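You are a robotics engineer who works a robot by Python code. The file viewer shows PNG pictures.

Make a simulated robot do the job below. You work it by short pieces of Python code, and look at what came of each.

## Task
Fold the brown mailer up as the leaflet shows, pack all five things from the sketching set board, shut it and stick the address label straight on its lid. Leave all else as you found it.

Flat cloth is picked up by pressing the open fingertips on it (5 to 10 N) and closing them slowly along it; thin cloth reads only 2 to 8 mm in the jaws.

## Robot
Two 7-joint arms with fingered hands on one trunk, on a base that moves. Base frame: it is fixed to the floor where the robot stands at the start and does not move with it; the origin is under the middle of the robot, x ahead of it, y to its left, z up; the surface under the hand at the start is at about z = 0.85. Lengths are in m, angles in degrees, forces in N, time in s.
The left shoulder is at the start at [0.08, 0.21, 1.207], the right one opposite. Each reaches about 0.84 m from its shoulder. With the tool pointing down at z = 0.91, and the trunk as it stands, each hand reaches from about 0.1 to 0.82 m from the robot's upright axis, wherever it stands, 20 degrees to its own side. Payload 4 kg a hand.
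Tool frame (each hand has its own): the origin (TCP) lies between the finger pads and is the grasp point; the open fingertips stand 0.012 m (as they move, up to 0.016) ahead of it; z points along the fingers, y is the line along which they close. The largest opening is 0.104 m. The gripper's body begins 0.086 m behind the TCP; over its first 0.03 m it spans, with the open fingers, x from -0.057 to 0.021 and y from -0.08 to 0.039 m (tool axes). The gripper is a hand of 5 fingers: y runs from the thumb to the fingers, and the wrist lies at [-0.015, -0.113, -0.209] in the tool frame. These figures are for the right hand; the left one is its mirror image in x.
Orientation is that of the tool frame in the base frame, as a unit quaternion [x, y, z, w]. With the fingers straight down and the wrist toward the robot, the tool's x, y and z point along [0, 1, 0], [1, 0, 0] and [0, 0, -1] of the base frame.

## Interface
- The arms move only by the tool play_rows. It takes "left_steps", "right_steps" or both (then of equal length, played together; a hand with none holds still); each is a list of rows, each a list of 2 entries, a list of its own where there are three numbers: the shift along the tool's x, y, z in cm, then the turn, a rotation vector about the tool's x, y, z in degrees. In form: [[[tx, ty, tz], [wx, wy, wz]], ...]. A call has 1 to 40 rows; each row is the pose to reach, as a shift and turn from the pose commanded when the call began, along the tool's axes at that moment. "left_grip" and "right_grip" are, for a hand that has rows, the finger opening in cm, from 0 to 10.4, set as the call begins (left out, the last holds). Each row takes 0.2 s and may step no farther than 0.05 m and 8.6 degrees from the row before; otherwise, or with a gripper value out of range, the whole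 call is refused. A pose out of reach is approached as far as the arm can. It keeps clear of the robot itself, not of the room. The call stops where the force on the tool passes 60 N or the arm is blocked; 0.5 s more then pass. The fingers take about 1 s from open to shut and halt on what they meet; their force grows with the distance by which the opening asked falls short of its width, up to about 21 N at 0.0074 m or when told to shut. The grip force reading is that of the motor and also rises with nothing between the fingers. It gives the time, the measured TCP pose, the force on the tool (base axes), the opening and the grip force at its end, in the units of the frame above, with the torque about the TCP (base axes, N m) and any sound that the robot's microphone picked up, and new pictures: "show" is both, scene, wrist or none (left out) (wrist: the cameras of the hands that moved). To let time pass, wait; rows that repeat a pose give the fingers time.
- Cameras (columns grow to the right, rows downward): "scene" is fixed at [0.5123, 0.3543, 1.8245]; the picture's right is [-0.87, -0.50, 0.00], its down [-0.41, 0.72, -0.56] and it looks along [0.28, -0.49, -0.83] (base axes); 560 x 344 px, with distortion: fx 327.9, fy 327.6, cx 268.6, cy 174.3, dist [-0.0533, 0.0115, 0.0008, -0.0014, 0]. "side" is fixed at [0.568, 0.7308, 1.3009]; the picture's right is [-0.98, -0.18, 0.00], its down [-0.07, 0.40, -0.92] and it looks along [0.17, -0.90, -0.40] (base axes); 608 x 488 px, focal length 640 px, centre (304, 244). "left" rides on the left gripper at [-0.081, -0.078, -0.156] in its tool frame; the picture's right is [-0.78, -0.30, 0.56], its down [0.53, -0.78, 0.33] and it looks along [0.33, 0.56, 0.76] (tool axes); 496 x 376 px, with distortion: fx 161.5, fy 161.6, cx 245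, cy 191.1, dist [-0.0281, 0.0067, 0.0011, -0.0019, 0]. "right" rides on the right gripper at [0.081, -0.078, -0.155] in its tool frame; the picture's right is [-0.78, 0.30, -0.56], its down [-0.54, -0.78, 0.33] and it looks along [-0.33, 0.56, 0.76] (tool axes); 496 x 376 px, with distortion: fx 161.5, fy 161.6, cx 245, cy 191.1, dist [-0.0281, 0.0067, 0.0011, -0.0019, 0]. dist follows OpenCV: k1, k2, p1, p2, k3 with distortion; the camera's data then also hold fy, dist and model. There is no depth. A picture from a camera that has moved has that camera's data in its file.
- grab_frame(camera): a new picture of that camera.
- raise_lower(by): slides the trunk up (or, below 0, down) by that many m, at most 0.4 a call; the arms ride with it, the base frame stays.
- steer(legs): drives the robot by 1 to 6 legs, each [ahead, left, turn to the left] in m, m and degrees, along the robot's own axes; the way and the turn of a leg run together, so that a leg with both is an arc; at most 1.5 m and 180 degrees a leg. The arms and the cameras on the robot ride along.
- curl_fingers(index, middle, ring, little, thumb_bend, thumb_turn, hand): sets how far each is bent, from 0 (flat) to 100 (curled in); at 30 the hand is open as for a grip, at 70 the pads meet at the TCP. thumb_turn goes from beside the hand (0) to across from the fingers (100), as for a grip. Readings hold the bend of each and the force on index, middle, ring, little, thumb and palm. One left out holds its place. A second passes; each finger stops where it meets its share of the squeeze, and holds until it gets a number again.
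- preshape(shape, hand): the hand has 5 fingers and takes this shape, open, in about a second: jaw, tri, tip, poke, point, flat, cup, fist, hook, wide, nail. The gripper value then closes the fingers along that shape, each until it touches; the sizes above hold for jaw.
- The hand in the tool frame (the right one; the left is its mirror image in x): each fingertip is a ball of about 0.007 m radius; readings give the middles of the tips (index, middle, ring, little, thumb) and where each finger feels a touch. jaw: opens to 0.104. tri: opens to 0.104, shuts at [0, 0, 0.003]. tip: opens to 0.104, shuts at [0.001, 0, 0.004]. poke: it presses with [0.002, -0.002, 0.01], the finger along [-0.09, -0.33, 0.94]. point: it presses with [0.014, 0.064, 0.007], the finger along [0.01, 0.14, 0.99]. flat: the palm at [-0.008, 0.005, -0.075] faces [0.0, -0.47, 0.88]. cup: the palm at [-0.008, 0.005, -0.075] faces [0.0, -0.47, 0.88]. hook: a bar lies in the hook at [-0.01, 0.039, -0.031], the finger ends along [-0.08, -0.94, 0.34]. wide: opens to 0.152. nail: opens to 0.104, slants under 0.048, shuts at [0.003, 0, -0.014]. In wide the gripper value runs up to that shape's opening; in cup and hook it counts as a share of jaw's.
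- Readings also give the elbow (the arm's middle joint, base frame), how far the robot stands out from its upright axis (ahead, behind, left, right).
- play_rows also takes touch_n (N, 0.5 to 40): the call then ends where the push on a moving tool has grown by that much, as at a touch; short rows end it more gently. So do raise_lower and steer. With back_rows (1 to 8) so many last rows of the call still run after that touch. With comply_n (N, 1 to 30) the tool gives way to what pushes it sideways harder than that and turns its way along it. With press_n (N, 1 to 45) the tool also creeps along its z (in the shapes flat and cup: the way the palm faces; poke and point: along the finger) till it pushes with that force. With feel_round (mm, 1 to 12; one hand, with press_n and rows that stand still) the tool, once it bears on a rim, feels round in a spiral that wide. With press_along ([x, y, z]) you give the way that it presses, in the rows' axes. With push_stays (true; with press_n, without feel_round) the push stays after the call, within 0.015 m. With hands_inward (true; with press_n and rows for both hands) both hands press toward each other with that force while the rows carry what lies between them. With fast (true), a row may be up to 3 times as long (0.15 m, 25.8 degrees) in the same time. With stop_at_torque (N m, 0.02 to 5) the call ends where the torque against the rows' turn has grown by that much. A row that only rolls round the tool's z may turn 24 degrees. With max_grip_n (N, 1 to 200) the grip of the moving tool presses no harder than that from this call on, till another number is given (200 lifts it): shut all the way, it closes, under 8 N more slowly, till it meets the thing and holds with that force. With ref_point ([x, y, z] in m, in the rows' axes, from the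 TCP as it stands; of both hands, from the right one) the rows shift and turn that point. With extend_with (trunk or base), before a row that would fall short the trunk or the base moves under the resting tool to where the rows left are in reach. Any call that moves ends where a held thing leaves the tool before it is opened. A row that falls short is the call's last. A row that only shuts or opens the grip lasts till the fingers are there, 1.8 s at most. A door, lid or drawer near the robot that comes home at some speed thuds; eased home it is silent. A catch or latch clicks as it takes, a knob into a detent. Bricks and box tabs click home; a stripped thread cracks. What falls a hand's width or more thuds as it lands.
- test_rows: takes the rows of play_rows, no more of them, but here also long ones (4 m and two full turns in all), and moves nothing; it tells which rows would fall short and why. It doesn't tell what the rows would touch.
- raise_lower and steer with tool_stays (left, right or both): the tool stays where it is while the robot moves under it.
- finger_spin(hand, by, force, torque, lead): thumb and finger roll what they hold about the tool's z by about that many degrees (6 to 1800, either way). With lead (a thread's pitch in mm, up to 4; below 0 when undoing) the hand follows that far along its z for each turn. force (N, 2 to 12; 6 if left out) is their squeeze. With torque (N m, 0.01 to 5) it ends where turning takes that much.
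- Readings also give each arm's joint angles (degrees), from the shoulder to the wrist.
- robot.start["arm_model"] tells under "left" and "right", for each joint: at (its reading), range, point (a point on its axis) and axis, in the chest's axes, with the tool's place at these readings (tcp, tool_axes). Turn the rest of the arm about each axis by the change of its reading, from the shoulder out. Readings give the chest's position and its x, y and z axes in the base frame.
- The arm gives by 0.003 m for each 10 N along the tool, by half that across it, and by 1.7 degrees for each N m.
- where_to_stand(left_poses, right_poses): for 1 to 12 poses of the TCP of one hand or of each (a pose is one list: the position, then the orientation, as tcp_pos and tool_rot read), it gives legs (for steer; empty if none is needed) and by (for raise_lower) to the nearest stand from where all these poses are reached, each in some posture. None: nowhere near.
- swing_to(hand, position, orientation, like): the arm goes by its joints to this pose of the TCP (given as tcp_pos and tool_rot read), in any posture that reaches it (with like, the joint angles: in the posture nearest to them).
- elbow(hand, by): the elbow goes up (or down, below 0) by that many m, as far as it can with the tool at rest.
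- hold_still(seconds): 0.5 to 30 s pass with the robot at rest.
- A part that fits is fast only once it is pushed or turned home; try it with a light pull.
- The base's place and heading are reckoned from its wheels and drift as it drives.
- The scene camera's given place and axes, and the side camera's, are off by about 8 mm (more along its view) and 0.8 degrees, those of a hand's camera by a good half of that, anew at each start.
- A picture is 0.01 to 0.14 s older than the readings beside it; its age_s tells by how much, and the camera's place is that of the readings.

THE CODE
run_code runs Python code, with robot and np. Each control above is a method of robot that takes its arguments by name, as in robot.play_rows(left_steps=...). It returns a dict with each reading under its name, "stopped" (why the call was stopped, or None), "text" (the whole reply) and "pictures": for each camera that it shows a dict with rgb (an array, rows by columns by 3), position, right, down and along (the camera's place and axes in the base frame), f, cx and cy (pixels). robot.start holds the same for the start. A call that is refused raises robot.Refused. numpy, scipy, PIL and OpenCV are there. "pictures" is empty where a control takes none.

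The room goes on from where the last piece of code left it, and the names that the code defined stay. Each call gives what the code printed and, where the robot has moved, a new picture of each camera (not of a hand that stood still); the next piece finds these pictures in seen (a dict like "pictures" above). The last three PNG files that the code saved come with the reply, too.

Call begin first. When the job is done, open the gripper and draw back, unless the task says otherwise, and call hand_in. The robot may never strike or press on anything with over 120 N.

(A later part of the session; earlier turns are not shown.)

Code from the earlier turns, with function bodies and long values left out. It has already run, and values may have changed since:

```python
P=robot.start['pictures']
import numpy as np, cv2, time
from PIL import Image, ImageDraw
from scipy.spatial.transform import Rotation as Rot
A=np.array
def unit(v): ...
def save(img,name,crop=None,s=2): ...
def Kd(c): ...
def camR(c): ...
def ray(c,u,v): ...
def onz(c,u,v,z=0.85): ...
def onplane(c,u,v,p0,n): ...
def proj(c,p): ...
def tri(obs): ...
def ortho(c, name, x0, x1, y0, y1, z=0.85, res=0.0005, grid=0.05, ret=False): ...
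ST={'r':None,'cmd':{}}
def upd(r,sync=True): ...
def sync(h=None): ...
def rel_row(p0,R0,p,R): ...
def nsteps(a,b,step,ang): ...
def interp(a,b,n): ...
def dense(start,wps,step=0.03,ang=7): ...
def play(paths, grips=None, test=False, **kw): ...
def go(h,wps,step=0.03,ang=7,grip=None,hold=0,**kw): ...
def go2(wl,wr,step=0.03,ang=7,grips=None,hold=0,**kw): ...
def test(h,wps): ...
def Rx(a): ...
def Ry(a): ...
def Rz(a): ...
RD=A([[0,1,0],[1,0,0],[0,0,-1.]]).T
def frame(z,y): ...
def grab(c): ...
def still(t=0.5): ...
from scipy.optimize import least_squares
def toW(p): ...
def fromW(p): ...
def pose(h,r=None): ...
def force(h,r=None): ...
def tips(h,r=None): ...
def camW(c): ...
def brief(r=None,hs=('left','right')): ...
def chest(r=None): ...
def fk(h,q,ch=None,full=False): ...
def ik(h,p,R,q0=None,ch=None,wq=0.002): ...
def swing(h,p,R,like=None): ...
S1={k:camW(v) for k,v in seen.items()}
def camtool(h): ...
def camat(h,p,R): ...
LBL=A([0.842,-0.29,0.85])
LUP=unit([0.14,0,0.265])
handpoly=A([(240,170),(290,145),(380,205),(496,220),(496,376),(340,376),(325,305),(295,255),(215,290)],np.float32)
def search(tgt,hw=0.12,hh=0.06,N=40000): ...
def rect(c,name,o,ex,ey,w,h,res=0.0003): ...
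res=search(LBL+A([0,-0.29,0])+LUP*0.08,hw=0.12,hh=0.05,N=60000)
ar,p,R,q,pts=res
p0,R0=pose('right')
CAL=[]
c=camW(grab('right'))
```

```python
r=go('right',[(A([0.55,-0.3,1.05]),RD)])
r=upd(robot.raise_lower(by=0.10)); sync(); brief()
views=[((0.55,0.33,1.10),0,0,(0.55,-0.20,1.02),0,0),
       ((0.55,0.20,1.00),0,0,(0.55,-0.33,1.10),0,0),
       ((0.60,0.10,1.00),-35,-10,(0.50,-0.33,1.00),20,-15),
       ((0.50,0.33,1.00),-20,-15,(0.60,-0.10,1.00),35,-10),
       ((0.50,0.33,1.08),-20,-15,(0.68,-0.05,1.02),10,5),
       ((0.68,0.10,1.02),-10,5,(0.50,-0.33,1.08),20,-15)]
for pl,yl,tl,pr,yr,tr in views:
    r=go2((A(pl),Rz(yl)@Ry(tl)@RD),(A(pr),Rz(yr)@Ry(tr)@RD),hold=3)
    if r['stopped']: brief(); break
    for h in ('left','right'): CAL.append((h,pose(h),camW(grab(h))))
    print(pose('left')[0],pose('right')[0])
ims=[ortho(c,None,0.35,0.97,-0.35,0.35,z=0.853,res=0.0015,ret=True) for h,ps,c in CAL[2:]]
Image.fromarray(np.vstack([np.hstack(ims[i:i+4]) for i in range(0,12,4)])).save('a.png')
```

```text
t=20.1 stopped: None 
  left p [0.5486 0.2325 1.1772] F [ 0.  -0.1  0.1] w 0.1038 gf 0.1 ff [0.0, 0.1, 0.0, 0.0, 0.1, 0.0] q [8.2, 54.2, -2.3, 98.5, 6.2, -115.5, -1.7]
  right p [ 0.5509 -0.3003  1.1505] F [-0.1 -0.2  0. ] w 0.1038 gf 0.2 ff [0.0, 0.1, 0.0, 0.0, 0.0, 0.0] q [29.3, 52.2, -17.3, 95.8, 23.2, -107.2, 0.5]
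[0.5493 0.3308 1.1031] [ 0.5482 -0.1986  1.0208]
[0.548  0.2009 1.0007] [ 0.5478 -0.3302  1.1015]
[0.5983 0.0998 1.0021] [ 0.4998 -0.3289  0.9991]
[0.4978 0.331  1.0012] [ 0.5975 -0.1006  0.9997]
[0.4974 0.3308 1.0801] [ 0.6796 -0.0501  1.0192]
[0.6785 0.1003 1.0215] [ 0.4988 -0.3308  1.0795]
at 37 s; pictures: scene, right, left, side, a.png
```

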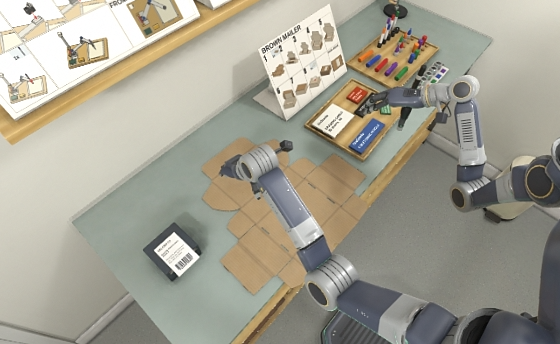

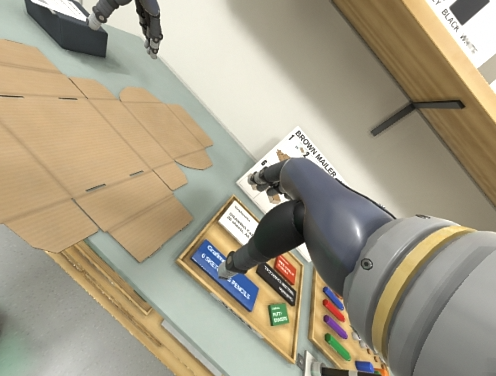

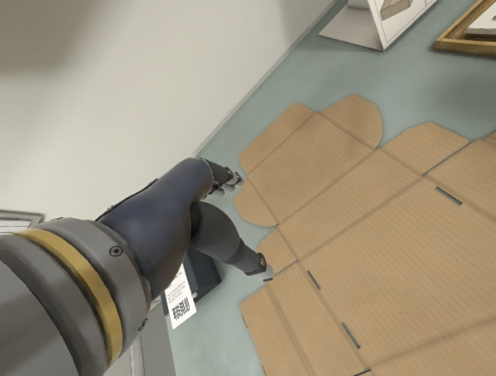

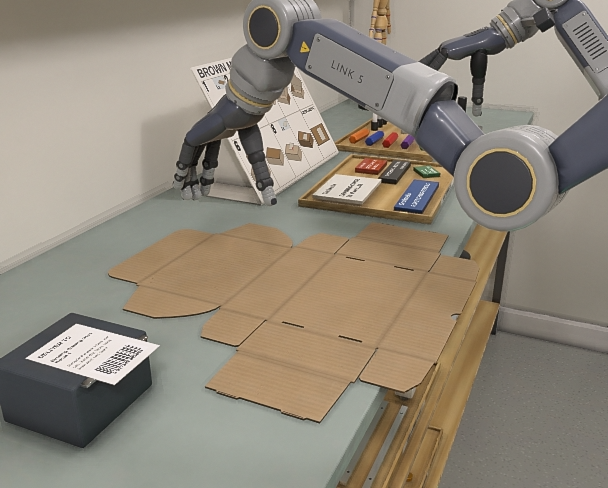

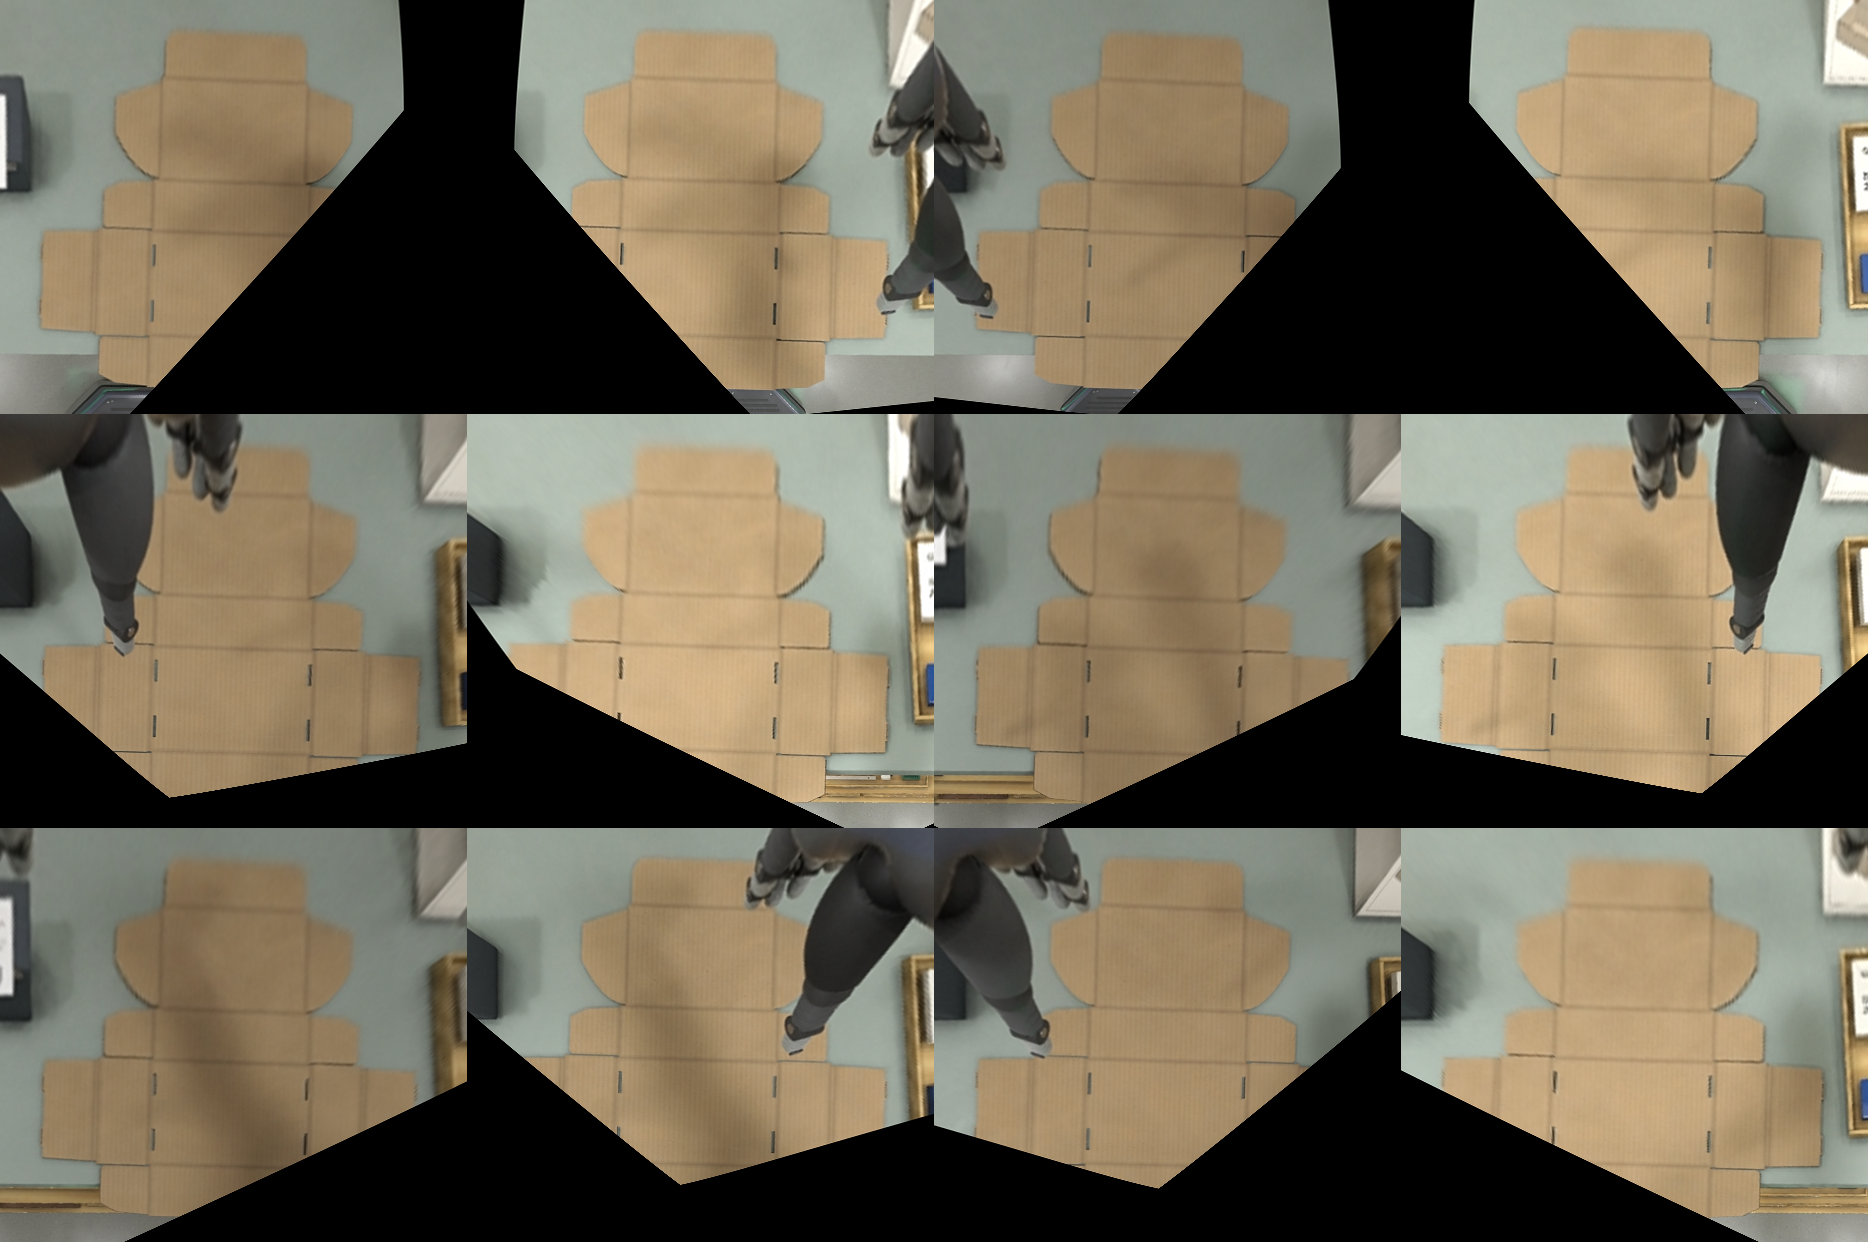

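```python
from scipy import ndimage as ndi
FE=A([(0.586,0.120),(0.502,0.122),(0.581,-0.114),(0.497,-0.112),(0.625,0.125),(0.619,-0.120),(0.464,0.128),(0.458,-0.117),
 (0.702,0.115),(0.697,-0.115),(0.853,0.108),(0.849,-0.113),(0.828,0.178),(0.817,-0.184),(0.622,0.288),(0.474,0.291),(0.611,-0.281),(0.461,-0.279),
 (0.626,0.2),(0.617,-0.196),(0.465,0.204),(0.457,-0.192),(0.918,0.098),(0.914,-0.107),(0.69,0.19),(0.682,-0.19)])
def patch(c,xy,half,res=0.0005,z=0.853):
    xs=np.arange(-half,half+1e-9,res); X,Y=np.meshgrid(xy[0]+xs,xy[1]+xs,indexing='ij')
    uv=proj(c,np.stack([X.ravel(),Y.ravel(),np.full(X.size,z)],1)).astype(np.float32).reshape(X.shape+(2,))
    H,Wd=c['rgb'].shape[:2]
    if uv[...,0].min()<1 or uv[...,1].min()<1 or uv[...,0].max()>Wd-2 or uv[...,1].max()>H-2: return None
    im=cv2.remap(np.ascontiguousarray(c['rgb']),uv[...,0],uv[...,1],cv2.INTER_CUBIC).astype(np.float32)
    im/=im.mean()
    return np.dstack([ndi.gaussian_filter(im[...,k],1.5) for k in range(3)])
V=[(h,ps,c) for h,ps,c in CAL[2:]]
V+= [('side',None,camW(seen['side'])),('scene',None,camW(P['scene'])),('scene',None,S1['scene'])]
def clean(c,h,xy):
    uv=proj(c,[xy[0],xy[1],0.853])[0]
    if h in('left','right'):
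        u=uv.copy()
        if h=='left': u[0]=490-u[0]
        if cv2.pointPolygonTest(handpoly,tuple(map(float,u)),True)>-10: return False
    return True
obs=[]
for j,xy in enumerate(FE):
    # reference: closest clean wrist view
    cand=[(np.linalg.norm(c['position']-[xy[0],xy[1],0.85]),i) for i,(h,ps,c) in enumerate(V[:12]) if clean(c,h,xy) and patch(c,xy,0.018) is not None]
    ref=min(cand)[1]; T=patch(V[ref][2],xy,0.018); T=T-T.mean((0,1))
    for i,(h,ps,c) in enumerate(V):
        if not clean(c,h,xy): continue
        off=A([0.022,-0.013]) if h=='scene' else np.zeros(2)
        m=0.014 if h=='scene' else 0.009
        I=patch(c,xy+off,0.018+m)
        if I is None: continue
        M=cv2.matchTemplate(I,T.astype(np.float32),cv2.TM_CCOEFF_NORMED)
        a,b=np.unravel_index(M.argmax(),M.shape)
        if M.max()<0.72 or min(a,b)==0 or max(a,b)==M.shape[0]-1: continue
        q=xy+off+(A([a,b])-(M.shape[0]-1)/2)*0.0005
        obs.append((i,j,proj(c,[q[0],q[1],0.853])[0]))
print(len(obs),np.bincount([o[0] for o in obs]))
names=['left','right','side','scene']
def corr(c,d):
    c=dict(c); M=camR(c); c['position']=c['position']+M@d[:3]; M=M@Rot.from_rotvec(d[3:]).as_matrix(); c['right'],c['down'],c['along']=M.T; return c
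def fres(x):
    D=x[:24].reshape(4,6); z=x[24]; F=x[25:].reshape(-1,2); out=[]
    cs=[corr(c,D[names.index(h)]) for h,ps,c in V]
    for i in range(len(V)):
        o=[k for k in obs if k[0]==i]
        if not o: continue
        pts=A([[*F[k[1]],z] for k in o]); out.append((proj(cs[i],pts)-A([k[2] for k in o])).ravel()/0.5)
    out.append((D/A([[.003]*3+[.006]*3]*2+[[.006,.006,.01]+[.01]*3]*2)).ravel()); out.append([(z-0.853)/0.005])
    return np.concatenate(out)
s=least_squares(fres,np.r_[np.zeros(24),0.853,FE.ravel()],loss='soft_l1',x_scale=0.001)
D=s.x[:24].reshape(4,6); print(D, s.x[24]); F=s.x[25:].reshape(-1,2); print(np.sqrt(np.mean(fres(s.x)[:-25]**2))*0.5)
DC=dict(zip(names,D))
def cam(n,fresh=True):
    return corr(camW(grab(n) if fresh else seen[n]),DC[n])
VC=[corr(c,DC[h]) for h,ps,c in V]
ims=[ortho(c,None,0.36,0.95,-0.32,0.32,z=s.x[24],res=0.0004,ret=True).astype(np.float32) for c in VC[:13]]
st=np.stack(ims); good=(st[...,0]>110)
st[~good]=np.nan
import warnings; warnings.simplefilter('ignore')
med=np.nan_to_num(np.nanmedian(st,0)).astype(np.uint8)
I=Image.fromarray(med); Dw=ImageDraw.Draw(I)
for x in np.arange(0.4,0.95,0.05):
    for y in np.arange(-0.3,0.31,0.05):
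        rr=(0.95-x)/0.0004; cc=(0.32-y)/0.0004; Dw.line([(cc-4,rr),(cc+4,rr)],fill=(255,0,0)); Dw.line([(cc,rr-4),(cc,rr+4)],fill=(255,0,0))
I.save('a.png')
```

```text
250 [16 16 16 15 13 20 21 14 22 11 11 22 20 18 15]
[[-0.0057  0.0029  0.001  -0.0007  0.0106 -0.0081]
 [-0.0002  0.0035 -0.002   0.0056  0.0013 -0.0045]
 [-0.0049 -0.0006  0.0043  0.0002  0.0042 -0.0037]
 [-0.0027  0.0039 -0.0058 -0.0171  0.0134  0.0092]] 0.85088686011739
0.3789442892671522
at 37 s; pictures: a.png
```

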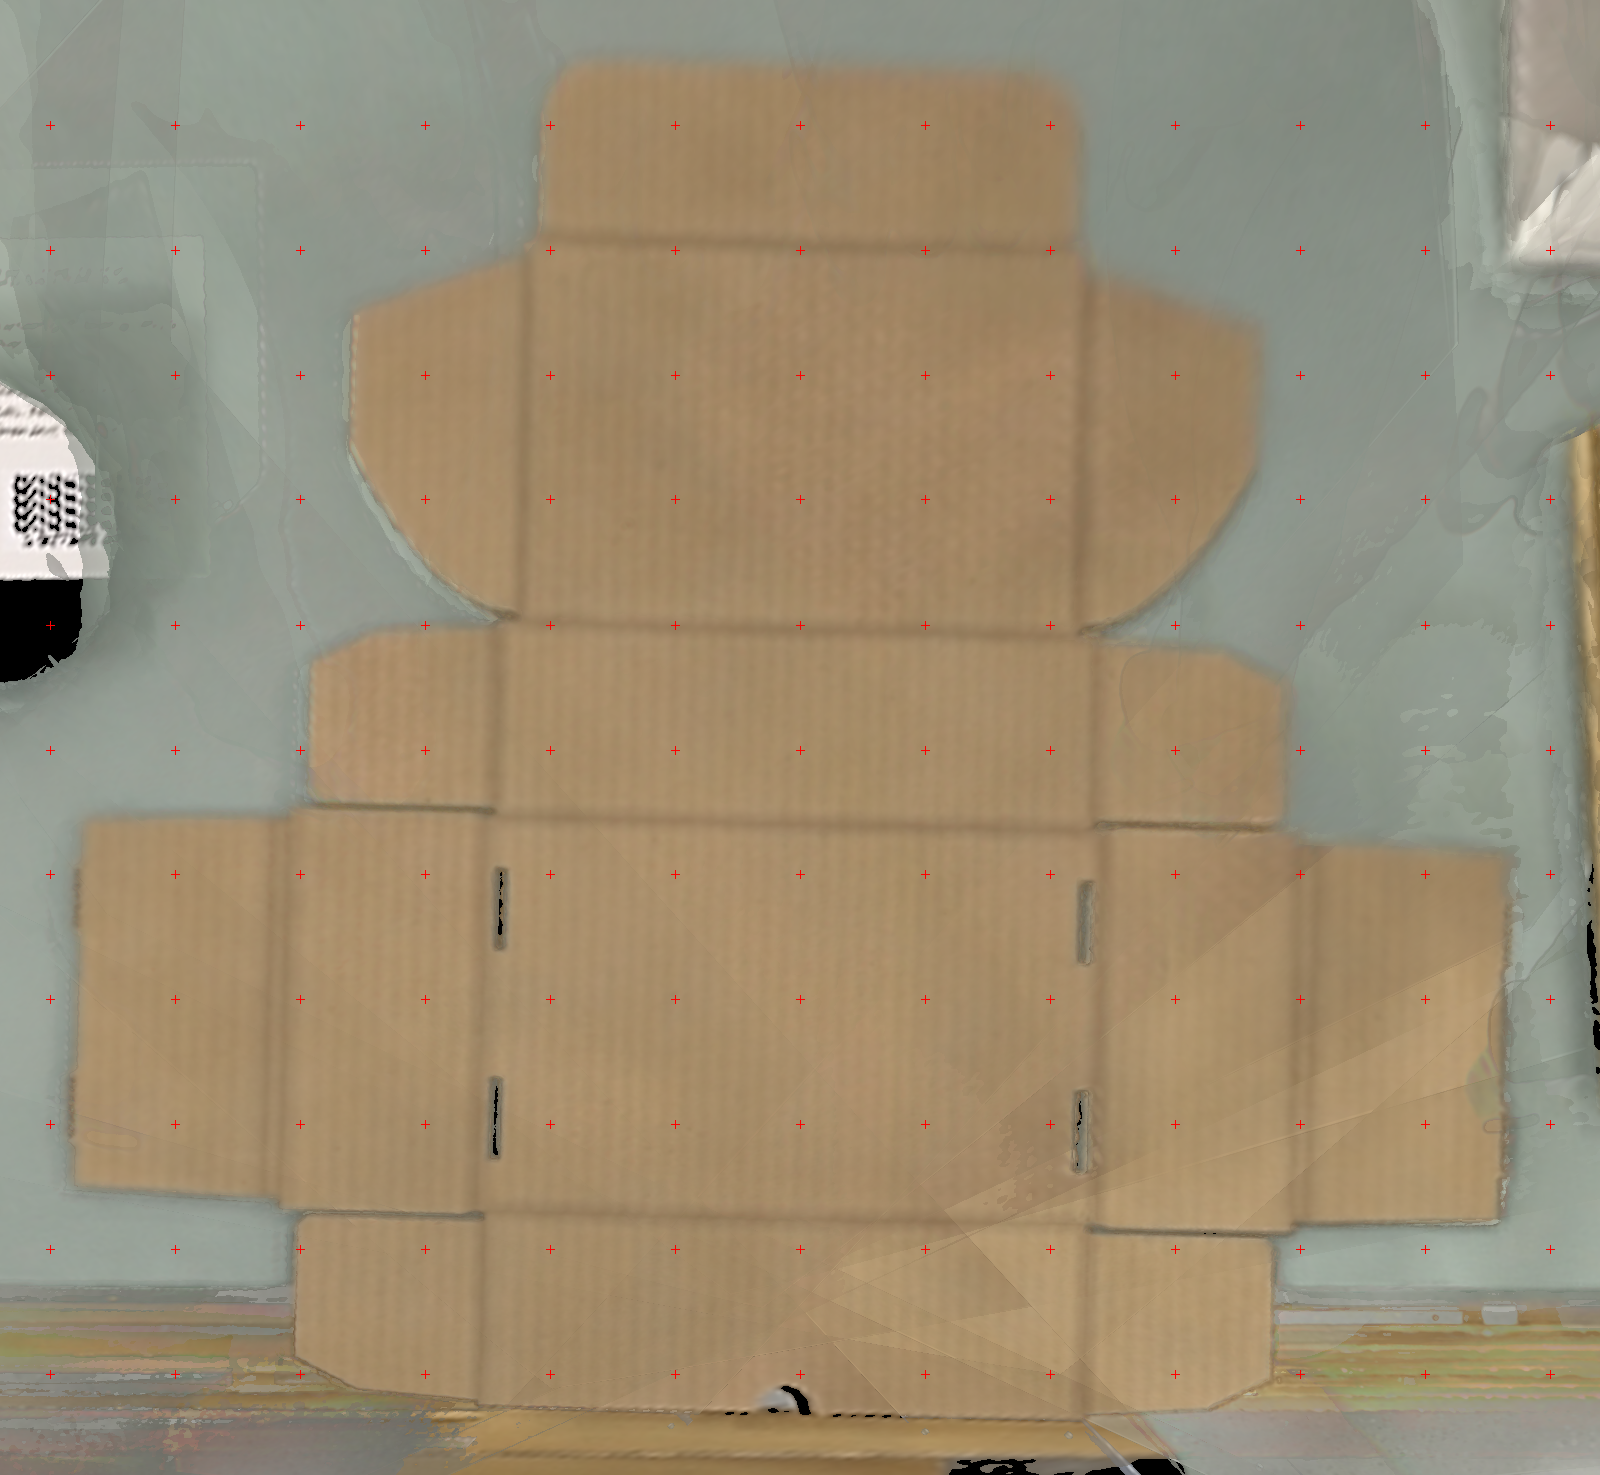

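```python
SIDE=corr(camW(seen['side']),DC['side']); print(SIDE['position'],SIDE['along'])
ph=A([0.52,0.25,1.06]); Rh=Rz(20)@Rx(-20)@RD
q,e,ea,pts=ik('left',ph,Rh); print(q,e,ea)
r=go('left',[(ph,Rh)],hold=2); brief(hs=['left'])
def toolview(c,h,res=0.0005,x=0.0):
    p,R=pose(h)
    im=rect(c,None,p+R@A([x,0.14,0.04]),-R[:,1],-R[:,2],0.26,0.22,res)
    I=Image.fromarray(im); Dw=ImageDraw.Draw(I)
    for y in np.arange(-0.1,0.141,0.02):
        for z in np.arange(-0.16,0.041,0.02):
            cc=(0.14-y)/res; rr=(z+0.18)/res; k=5 if abs(y)+abs(z)<1e-6 else 1
            Dw.line([(cc-k,rr),(cc+k,rr)],fill=(255,0,0)); Dw.line([(cc,rr-k),(cc,rr+k)],fill=(255,0,0))
    return I
ims=[]; SH={}
for sh in ['jaw','point','poke','flat','hook','nail']:
    r=upd(robot.preshape(shape=sh,hand='left')); SH[sh]=(r['left_bend'],r['left_fingertips']); print(sh,SH[sh])
    I=toolview(cam('side'),'left'); ImageDraw.Draw(I).text((5,5),sh,fill=(255,0,0)); ims.append(np.asarray(I))
Image.fromarray(np.vstack([np.hstack(ims[:3]),np.hstack(ims[3:])])).save('a.png')
```

```text
[0.2692 0.8016 1.2997] [ 0.3698 -0.8378 -0.4018]
[  8.6909  25.853    8.0163 108.104   10.5447 -94.5623  14.3686] 2.1476775385011947e-07 4.569042130055292e-05
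t=39.7 stopped: None [('left_mean force', [-0.1, 0.45, 0.39]), ('right_mean force', [0.45, 0.06, -0.1]), ("left joints allow a turn about the tool's z of", [200.0, -50.0])]
  left p [0.5194 0.2504 1.0626] F [-0.1  0.4  0. ] w 0.1038 gf 0.0 ff [0.0, 0.1, 0.1, 0.0, 0.0, 0.1] q [10.1, 26.1, 6.7, 109.4, 11.2, -96.0, 14.8]
jaw ([30.0, 30.0, 30.0, 30.0, 30.0, 97.0], [[-0.006, 0.0576, 0.0021], [0.0106, 0.0588, 0.004], [0.0277, 0.06, 0.0002], [0.043, 0.0564, -0.0192], [0.0005, -0.0593, 0.0021]])
point ([26.0, 96.0, 98.0, 95.0, 100.0, 56.0], [[-0.015, 0.0626, 0.0016], [0.0099, -0.0085, -0.0513], [0.0242, -0.0104, -0.0602], [0.0366, -0.0104, -0.06], [-0.0193, 0.0331, -0.027]])
poke ([66.0, 92.0, 93.0, 93.0, 100.0, 95.0], [[-0.0025, 0.0072, 0.0051], [0.009, -0.0042, -0.0451], [0.0251, -0.0072, -0.052], [0.0398, -0.0093, -0.0559], [-0.0096, 0.001, -0.0385]])
flat ([1.0, 5.0, 5.0, 15.0, 34.0, 22.0], [[-0.0112, 0.0942, -0.0227], [0.0093, 0.0987, -0.0128], [0.0334, 0.0921, -0.0182], [0.0559, 0.0675, -0.0285], [-0.0421, 0.0547, -0.0461]])
hook ([58.0, 49.0, 52.0, 63.0, 75.0, 11.0], [[-0.0083, 0.0338, -0.0159], [0.0105, 0.0396, -0.0078], [0.0274, 0.0365, -0.0134], [0.0471, 0.0261, -0.0291], [-0.0495, 0.0506, -0.0429]])
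nail ([31.0, 91.0, 93.0, 93.0, 18.0, 92.0], [[-0.001, 0.0571, 0.0036], [0.0083, -0.0024, -0.0452], [0.0261, -0.0076, -0.0521], [0.0372, -0.0081, -0.0567], [-0.0077, -0.053, 0.0043]])
at 46 s; pictures: scene, left, side, a.png
```

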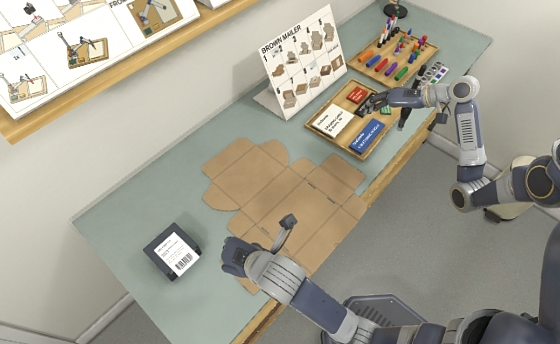

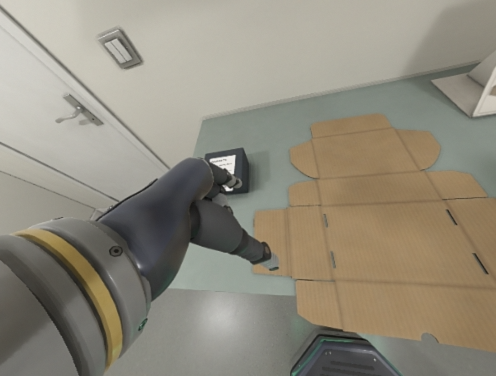

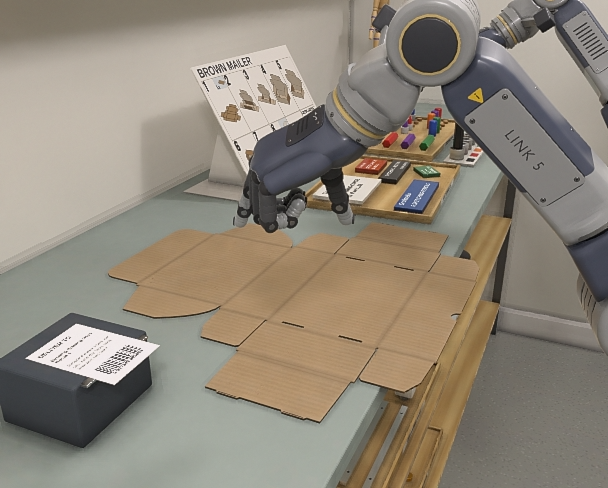

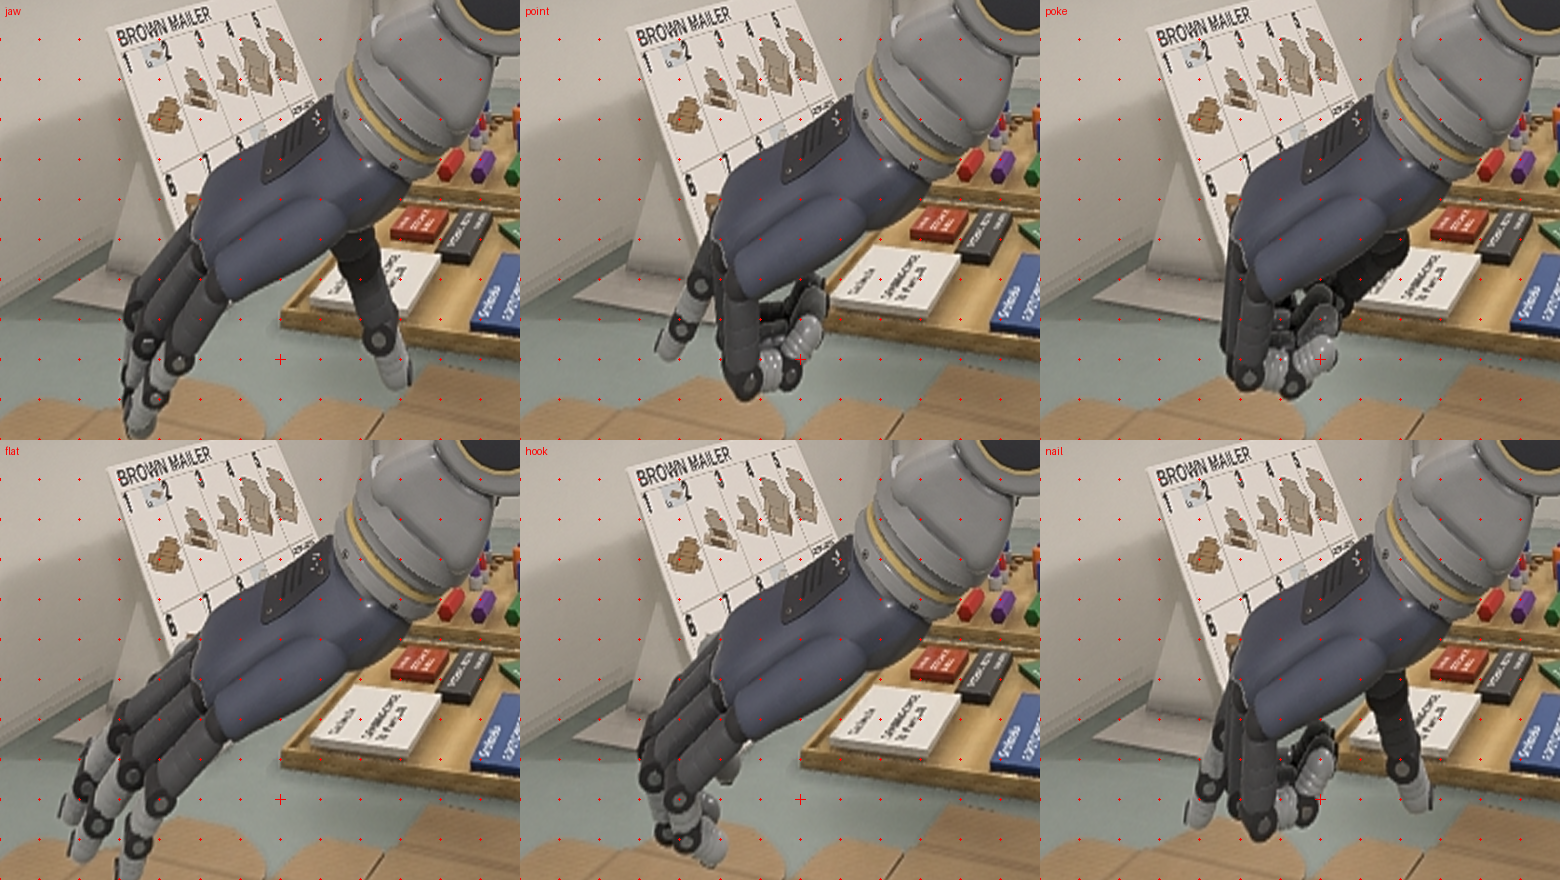

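```python
ph=A([0.52,0.25,1.00]); d=unit(SIDE['position']-(ph+A([0,0,0.04])))
yv=unit(np.cross(d,[0,0,1])); Rh=np.stack([d,yv,np.cross(d,yv)],1); print(Rh)
q,e,ea,pts=ik('left',ph,Rh); print(q,e,ea)
r=go('left',[(ph,Rh)],hold=2); brief(hs=['left'])
ims=[]
def shot(lbl,h='left'):
    r=ST['r']; print(lbl,r[h+'_bend'],r[h+'_fingertips'])
    I=toolview(cam('side'),h); ImageDraw.Draw(I).text((5,5),lbl,fill=(255,0,0)); ims.append(np.asarray(I))
r=go('left',[(ph,Rh)],hold=6,grip=4.0); shot('nail 4')
r=go('left',[(ph,Rh)],hold=6,grip=1.5); shot('nail 1.5')
for sh in ['jaw','point','flat']:
    r=upd(robot.preshape(shape=sh,hand='left')); shot(sh)
    if sh=='jaw':
        r=go('left',[(ph,Rh)],hold=8,grip=0.5); shot('jaw 0.5')
Image.fromarray(np.vstack([np.hstack(ims[:3]),np.hstack(ims[3:])])).save('a.png')
```

```text
[[-0.3804  0.9104 -0.163 ]
 [ 0.8367  0.4138  0.3586]
 [ 0.394  -0.     -0.9191]]
[  0.5833  28.0416 -14.9478  92.4076 -31.7664 -98.4767  19.7439] 7.247212089209732e-08 6.633959780108382e-05
t=48.4 stopped: None [('left_mean force', [-0.13, 0.3, 0.14]), ('right_mean force', [0.11, 0.12, -0.3]), ("left joints allow a turn about the tool's z of", [170.0, -110.0])]
  left p [0.5186 0.2503 1.0012] F [-0.6  0.1 -0.1] w 0.102 gf 0.0 ff [0.0, 0.0, 0.0, 0.1, 0.0, 0.0] q [-0.4, 27.6, -13.7, 93.6, -32.7, -98.8, 19.0]
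nail 4 [64.0, 93.0, 95.0, 96.0, 43.0, 100.0] [[-0.0018, 0.0272, -0.0138], [0.009, -0.0045, -0.0471], [0.0263, -0.0068, -0.056], [0.0364, -0.0073, -0.0627], [-0.0007, -0.0286, -0.0154]]
nail 1.5 [73.0, 93.0, 95.0, 96.0, 50.0, 100.0] [[-0.0032, 0.0154, -0.0144], [0.009, -0.0045, -0.0471], [0.0263, -0.0068, -0.056], [0.0364, -0.0073, -0.0627], [-0.0027, -0.0152, -0.0148]]
jaw [32.0, 32.0, 36.0, 41.0, 32.0, 97.0] [[-0.0056, 0.0556, 0.0041], [0.011, 0.0558, 0.0043], [0.0274, 0.0518, 0.0019], [0.0442, 0.0463, -0.0137], [-0.0009, -0.0568, 0.0015]]
jaw 0.5 [69.0, 68.0, 68.0, 68.0, 69.0, 100.0] [[-0.0063, 0.0094, 0.0039], [0.0112, 0.0093, 0.0036], [0.0271, 0.0106, 0.0002], [0.0429, 0.0124, -0.0118], [-0.0001, -0.0117, 0.0028]]
point [27.0, 98.0, 98.0, 97.0, 98.0, 59.0] [[-0.0139, 0.0652, -0.0012], [0.0096, -0.0077, -0.0552], [0.0249, -0.0096, -0.0584], [0.0378, -0.0109, -0.0638], [-0.0191, 0.0315, -0.0272]]
flat [1.0, 5.0, 4.0, 16.0, 33.0, 20.0] [[-0.012, 0.0951, -0.0231], [0.0108, 0.0989, -0.0126], [0.0323, 0.093, -0.0182], [0.0575, 0.0657, -0.0282], [-0.0419, 0.0568, -0.047]]
at 61 s; pictures: scene, left, side, a.png
```

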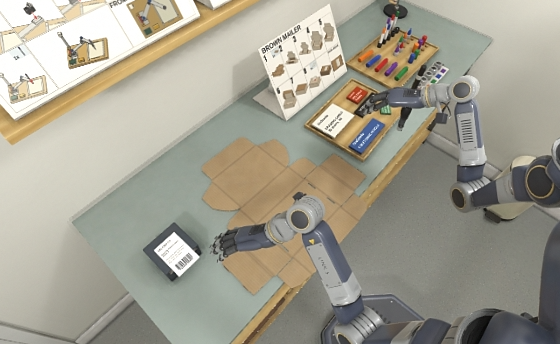

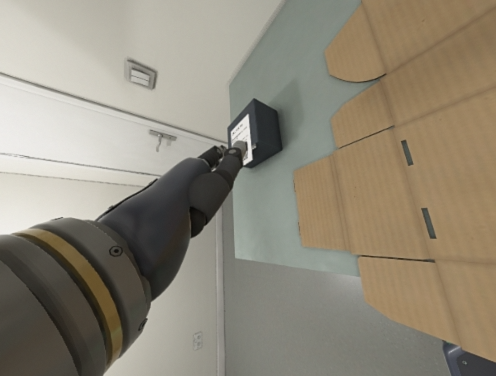

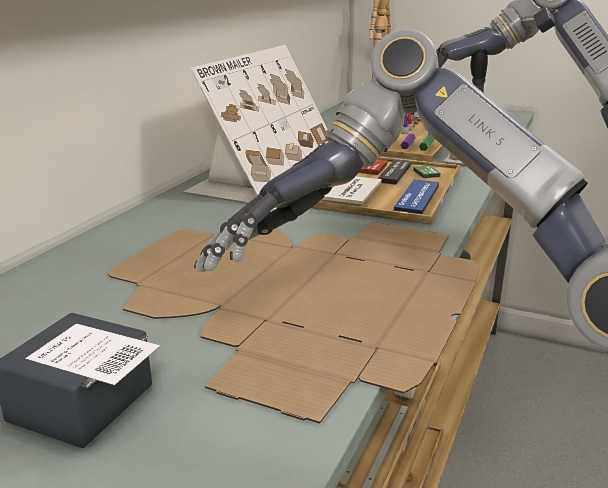

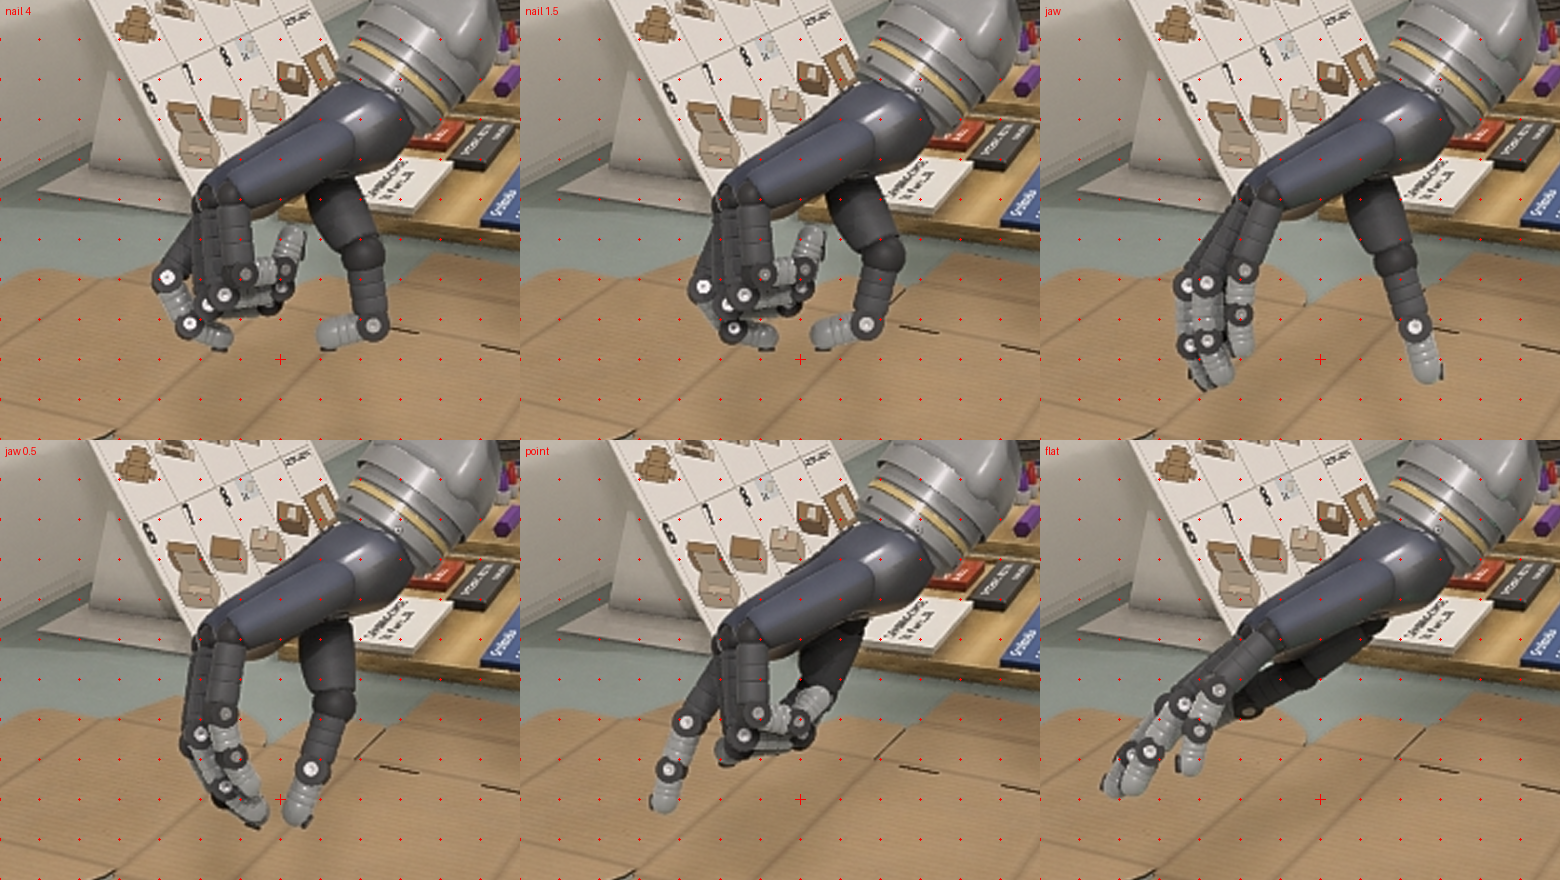

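```python
BX={'c':A([0.5416,0.0036,0.851]),'yaw':-1.28}
def B(a,b,z=0.0): return BX['c']+Rz(BX['yaw'])@A([a,b,z])
def RB(yaw=0,pitch=0,roll=0): return Rz(BX['yaw']+yaw)@Ry(-pitch)@Rx(roll)@RD   # pitch>0: fingers swing forward/up
def at(h,pt,R,tool): return (A(pt,float)-R@A(tool,float),R)
def chk(h,wps,q0=None):
    for p,R in wps:
        q0,e,ea,pts=ik(h,p,R,q0); print(h,np.round(p,3),'err %.4f %.1f'%(e,ea),np.round(q0),'elbow',np.round(pts[3],2),'wrist',np.round(pts[5],2))
upd(robot.preshape(shape='jaw',hand='left'))
Rl=RB(-60)
chk('left',[(B(0.035,0.07,0.06),Rl),(B(0.035,0.07,0.01),Rl)])
r=go('left',[(B(0.035,0.07,0.10),Rl),(B(0.035,0.07,0.03),Rl)],grip=4.5,hold=2)
r=go('left',[(B(0.035,0.07,0.0),Rl)],step=0.004,touch_n=3); brief(); print(tips('left'))
print(r['text'])
```

```text
left [0.578 0.073 0.911] err 0.0000 0.0 [ -2.  37.  -3.  62.  33. -78. -57.] elbow [0.24 0.2  1.05] wrist [0.54 0.18 1.12]
left [0.578 0.073 0.861] err 0.0000 0.0 [ -2.  35.  -3.  55.  34. -71. -62.] elbow [0.24 0.2  1.05] wrist [0.54 0.18 1.07]
t=67.6 stopped: stopped in row 7 (left hand): the force on the tool changed by as much as was asked; the commanded pose now lies on the row's line, as far along as the tool got [('left_touch', [[-0.01, 0.0312, 0.0114], None, None, None, None]), ("left joints allow a turn about the tool's z of", [50.0, -150.0]), ('stopped in row 7 (left hand)', "the force on the tool changed by as much as was asked; the commanded pose now lies on the row's line, as far along as the tool got")]
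  left p [0.5781 0.0732 0.8659] F [ 0.  -0.2  0.8] w 0.0463 gf 0.0 ff [0.5, 0.0, 0.0, 0.0, 0.0, 0.0] q [2.1, 34.9, -10.7, 56.9, 37.2, -70.4, -59.5]
  right p [ 0.4981 -0.3301  1.0781] F [-0.   0.2 -0.5] w 0.1038 gf 0.1 ff [0.0, 0.1, 0.1, 0.0, 0.1, 0.1] q [44.9, 28.5, -12.1, 105.5, 44.4, -92.4, -33.5]
[[0.587  0.0442 0.862 ]
 [0.6019 0.0525 0.8634]
 [0.6163 0.059  0.8663]
 [0.6301 0.0655 0.8781]
 [0.5631 0.1008 0.8629]]
time_s: 67.6
left_tcp_pos: [0.7038, -0.0528, 0.8659]
left_tool_rot: [0.991, 0.132, 0.001, -0.001]
left_ft_force: [0.0, -0.2, 0.8]
left_ft_torque: [-0.02, 0.01, -0.04]
left_grip_width: 0.0463
left_finger_force: 0.0
left_shape: jaw
left_bend: [53.0, 53.0, 52.0, 52.0, 52.0, 100.0]
left_finger forces: [0.5, 0.0, 0.0, 0.0, 0.0, 0.0]
left_fingertips: [[-0.0061, 0.0297, 0.0038], [0.011, 0.0296, 0.0025], [0.0267, 0.0308, -0.0004], [0.042, 0.0317, -0.0122], [0.0001, -0.0314, 0.0031]]
left_touch: [[-0.01, 0.0312, 0.0114], -, -, -, -]
left_joint angles: [2.1, 34.9, -10.7, 56.9, 37.2, -70.4, -59.5]
left_elbow: [0.4055, 0.1707, 1.0498]
right_tcp_pos: [0.5319, -0.4263, 1.0781]
right_tool_rot: [0.66, 0.74, 0.096, 0.087]
right_ft_force: [0.0, 0.2, -0.5]
right_ft_torque: [-0.01, -0.05, -0.03]
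right_grip_width: 0.1038
right_finger_force: 0.1
right_shape: jaw
right_bend: [30.0, 30.0, 30.0, 30.0, 30.0, 97.0]
right_finger forces: [0.0, 0.1, 0.1, 0.0, 0.1, 0.1]
right_fingertips: [[0.0061, 0.0574, 0.0027], [-0.011, 0.0588, 0.0036], [-0.0283, 0.059, 0.0002], [-0.0431, 0.0569, -0.0195], [0.0, -0.0584, 0.0011]]
right_joint angles: [44.9, 28.5, -12.1, 105.5, 44.4, -92.4, -33.5]
right_elbow: [0.2162, -0.3236, 1.0333]
left joints allow a turn about the tool's z of: [50.0, -150.0]
trunk travel left (down, up): [-0.682, 0.158]
robot x, y, heading: [0.1245, 0.011, -13.7]
stands out: [0.647, 0.27, 0.276, 0.452]
chest position: [0.1276, 0.0108, 1.3067]
chest axes: [[0.9717, -0.2361, -0.0029], [0.2361, 0.9717, 0.0006], [0.0027, -0.0013, 1.0]]
stopped in row 7 (left hand): the force on the tool changed by as much as was asked; the commanded pose now lies on the row's line, as far along as the tool got
at 68 s; pictures: scene, left, side
```

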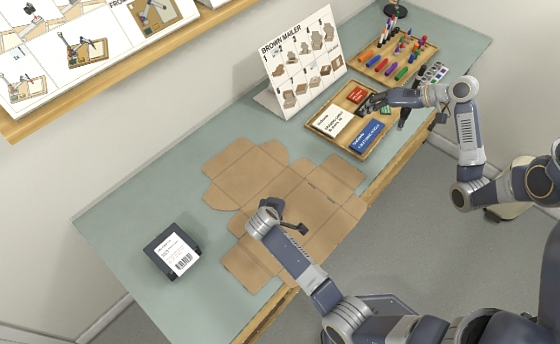

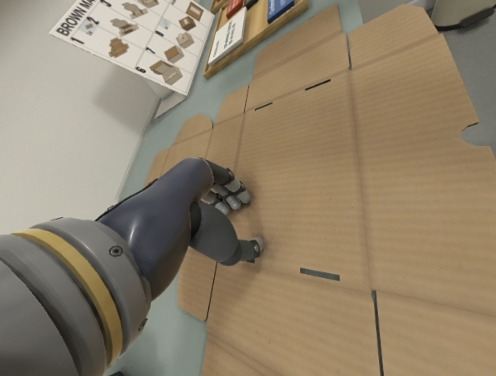

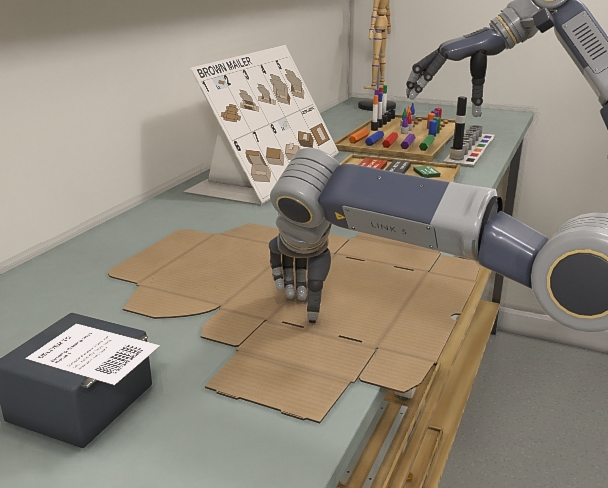

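```python
def fres2(x):
    o=fres(x); o[-1]=(x[24]-0.8535)/0.0003; return o
s=least_squares(fres2,s.x,loss='soft_l1',x_scale=0.001)
D=s.x[:24].reshape(4,6); DC=dict(zip(names,D)); print(D,s.x[24],(s.x[25:].reshape(-1,2)-F).mean(0),np.sqrt(np.mean(fres(s.x)[:-25]**2))*0.5)
BX['c'][2]=0.8535
SIDE=corr(camW(seen['side']),DC['side'])
def pressdown(h,n=6,rows=6,along=None,stay=True):
    p,R=ST['cmd'][h]
    d=A([0,0,-1.]) if along is None else unit(along)
    return play({h:[(p,R)]*rows},press_n=n,push_stays=stay,press_along=list(map(float,R.T@d)))
r=pressdown('left',6); brief()
upd(robot.preshape(shape='flat',hand='right')); print(ST['r']['right_fingertips'])
TM=A(ST['r']['right_fingertips'][1])
def fw(th,rad=0.06,off=0.009,b=-0.04):
    t=np.radians(th); return B(-0.0788-rad*np.cos(t)-off*np.sin(t),b,-0.0015+rad*np.sin(t)-off*np.cos(t))
Rr=RB(35,20)
wps=[at('right',fw(0,0.11,-0.08),Rr,TM),at('right',fw(0,0.11,0.022),Rr,TM),at('right',fw(0,0.062,0.022),Rr,TM)]+[at('right',fw(t),Rr,TM) for t in (0,45,90,130)]
chk('right',wps); print(test('right',wps))
```

```text
[[-0.0069  0.0021 -0.0008 -0.0004  0.0098 -0.0082]
 [ 0.0011  0.0026 -0.0038  0.0054  0.0022 -0.0041]
 [-0.0048 -0.0027  0.002   0.0001  0.0039 -0.0035]
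 [-0.0021  0.0032 -0.0088 -0.0164  0.0126  0.0098]] 0.8528798105236967 [ 0.0003 -0.    ] 0.3821823917718071
t=69.3 stopped: None [('left_mean force', [-0.51, 0.11, 6.08]), ('left_still pressing with', 6), ('left_touch', [[-0.0097, 0.0309, 0.0118], None, None, None, None]), ('right_mean force', [-0.09, 0.07, -0.09]), ("left joints allow a turn about the tool's z of", [50.0, -150.0])]
  left p [0.5781 0.0731 0.8662] F [-0.8 -1.3  6.9] w 0.0448 gf 0.1 ff [7.0, 0.0, 0.0, 0.0, 0.0, 0.0] q [2.1, 34.9, -10.6, 56.6, 37.5, -70.1, -59.9]
  right p [ 0.4987 -0.3313  1.0791] F [0.8 0.4 0.5] w 0.1038 gf 0.0 ff [0.0, 0.1, 0.0, 0.1, 0.0, 0.0] q [44.9, 28.5, -12.1, 105.4, 44.3, -92.4, -33.5]
[[0.0113, 0.0938, -0.0217], [-0.0092, 0.1008, -0.0149], [-0.032, 0.092, -0.0181], [-0.0526, 0.0715, -0.0312], [0.048, 0.0519, -0.0447]]
right [ 0.272 -0.074  0.884] err 0.0000 0.0 [ 27. -51. -12. 118.  54. -45. -88.] elbow [-0.14 -0.11  1.13] wrist [ 0.13 -0.19  1.04]
right [ 0.272 -0.074  0.782] err 0.0000 0.0 [  29.  -42.  -10.   96.   70.  -41. -108.] elbow [-0.11 -0.11  1.1 ] wrist [ 0.13 -0.19  0.94]
right [ 0.32  -0.075  0.782] err 0.0000 0.0 [ 31. -34. -16.  93.  62. -40. -98.] elbow [-0.08 -0.12  1.07] wrist [ 0.18 -0.19  0.94]
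right [ 0.322 -0.075  0.795] err 0.0000 0.0 [ 32. -35. -16.  96.  60. -41. -95.] elbow [-0.08 -0.12  1.07] wrist [ 0.18 -0.19  0.95]
right [ 0.333 -0.076  0.84 ] err 0.0000 0.0 [ 34. -37. -19. 106.  50. -45. -85.] elbow [-0.09 -0.11  1.08] wrist [ 0.19 -0.19  1.  ]
right [ 0.373 -0.077  0.864] err 0.0000 0.0 [ 37. -30. -26. 107.  42. -48. -73.] elbow [-0.06 -0.12  1.06] wrist [ 0.23 -0.19  1.02]
right [ 0.414 -0.077  0.855] err 0.0000 0.0 [ 39. -21. -32. 100.  40. -46. -66.] elbow [-0.02 -0.14  1.03] wrist [ 0.27 -0.19  1.01]
every row is in reach
right fingertips at the last pose, as now bent (base frame): [[0.579, -0.122, 0.907], [0.595, -0.14, 0.903], [0.594, -0.164, 0.903], [0.578, -0.192, 0.908], [0.522, -0.106, 0.914]]
at 70 s; pictures: scene, right, side
```

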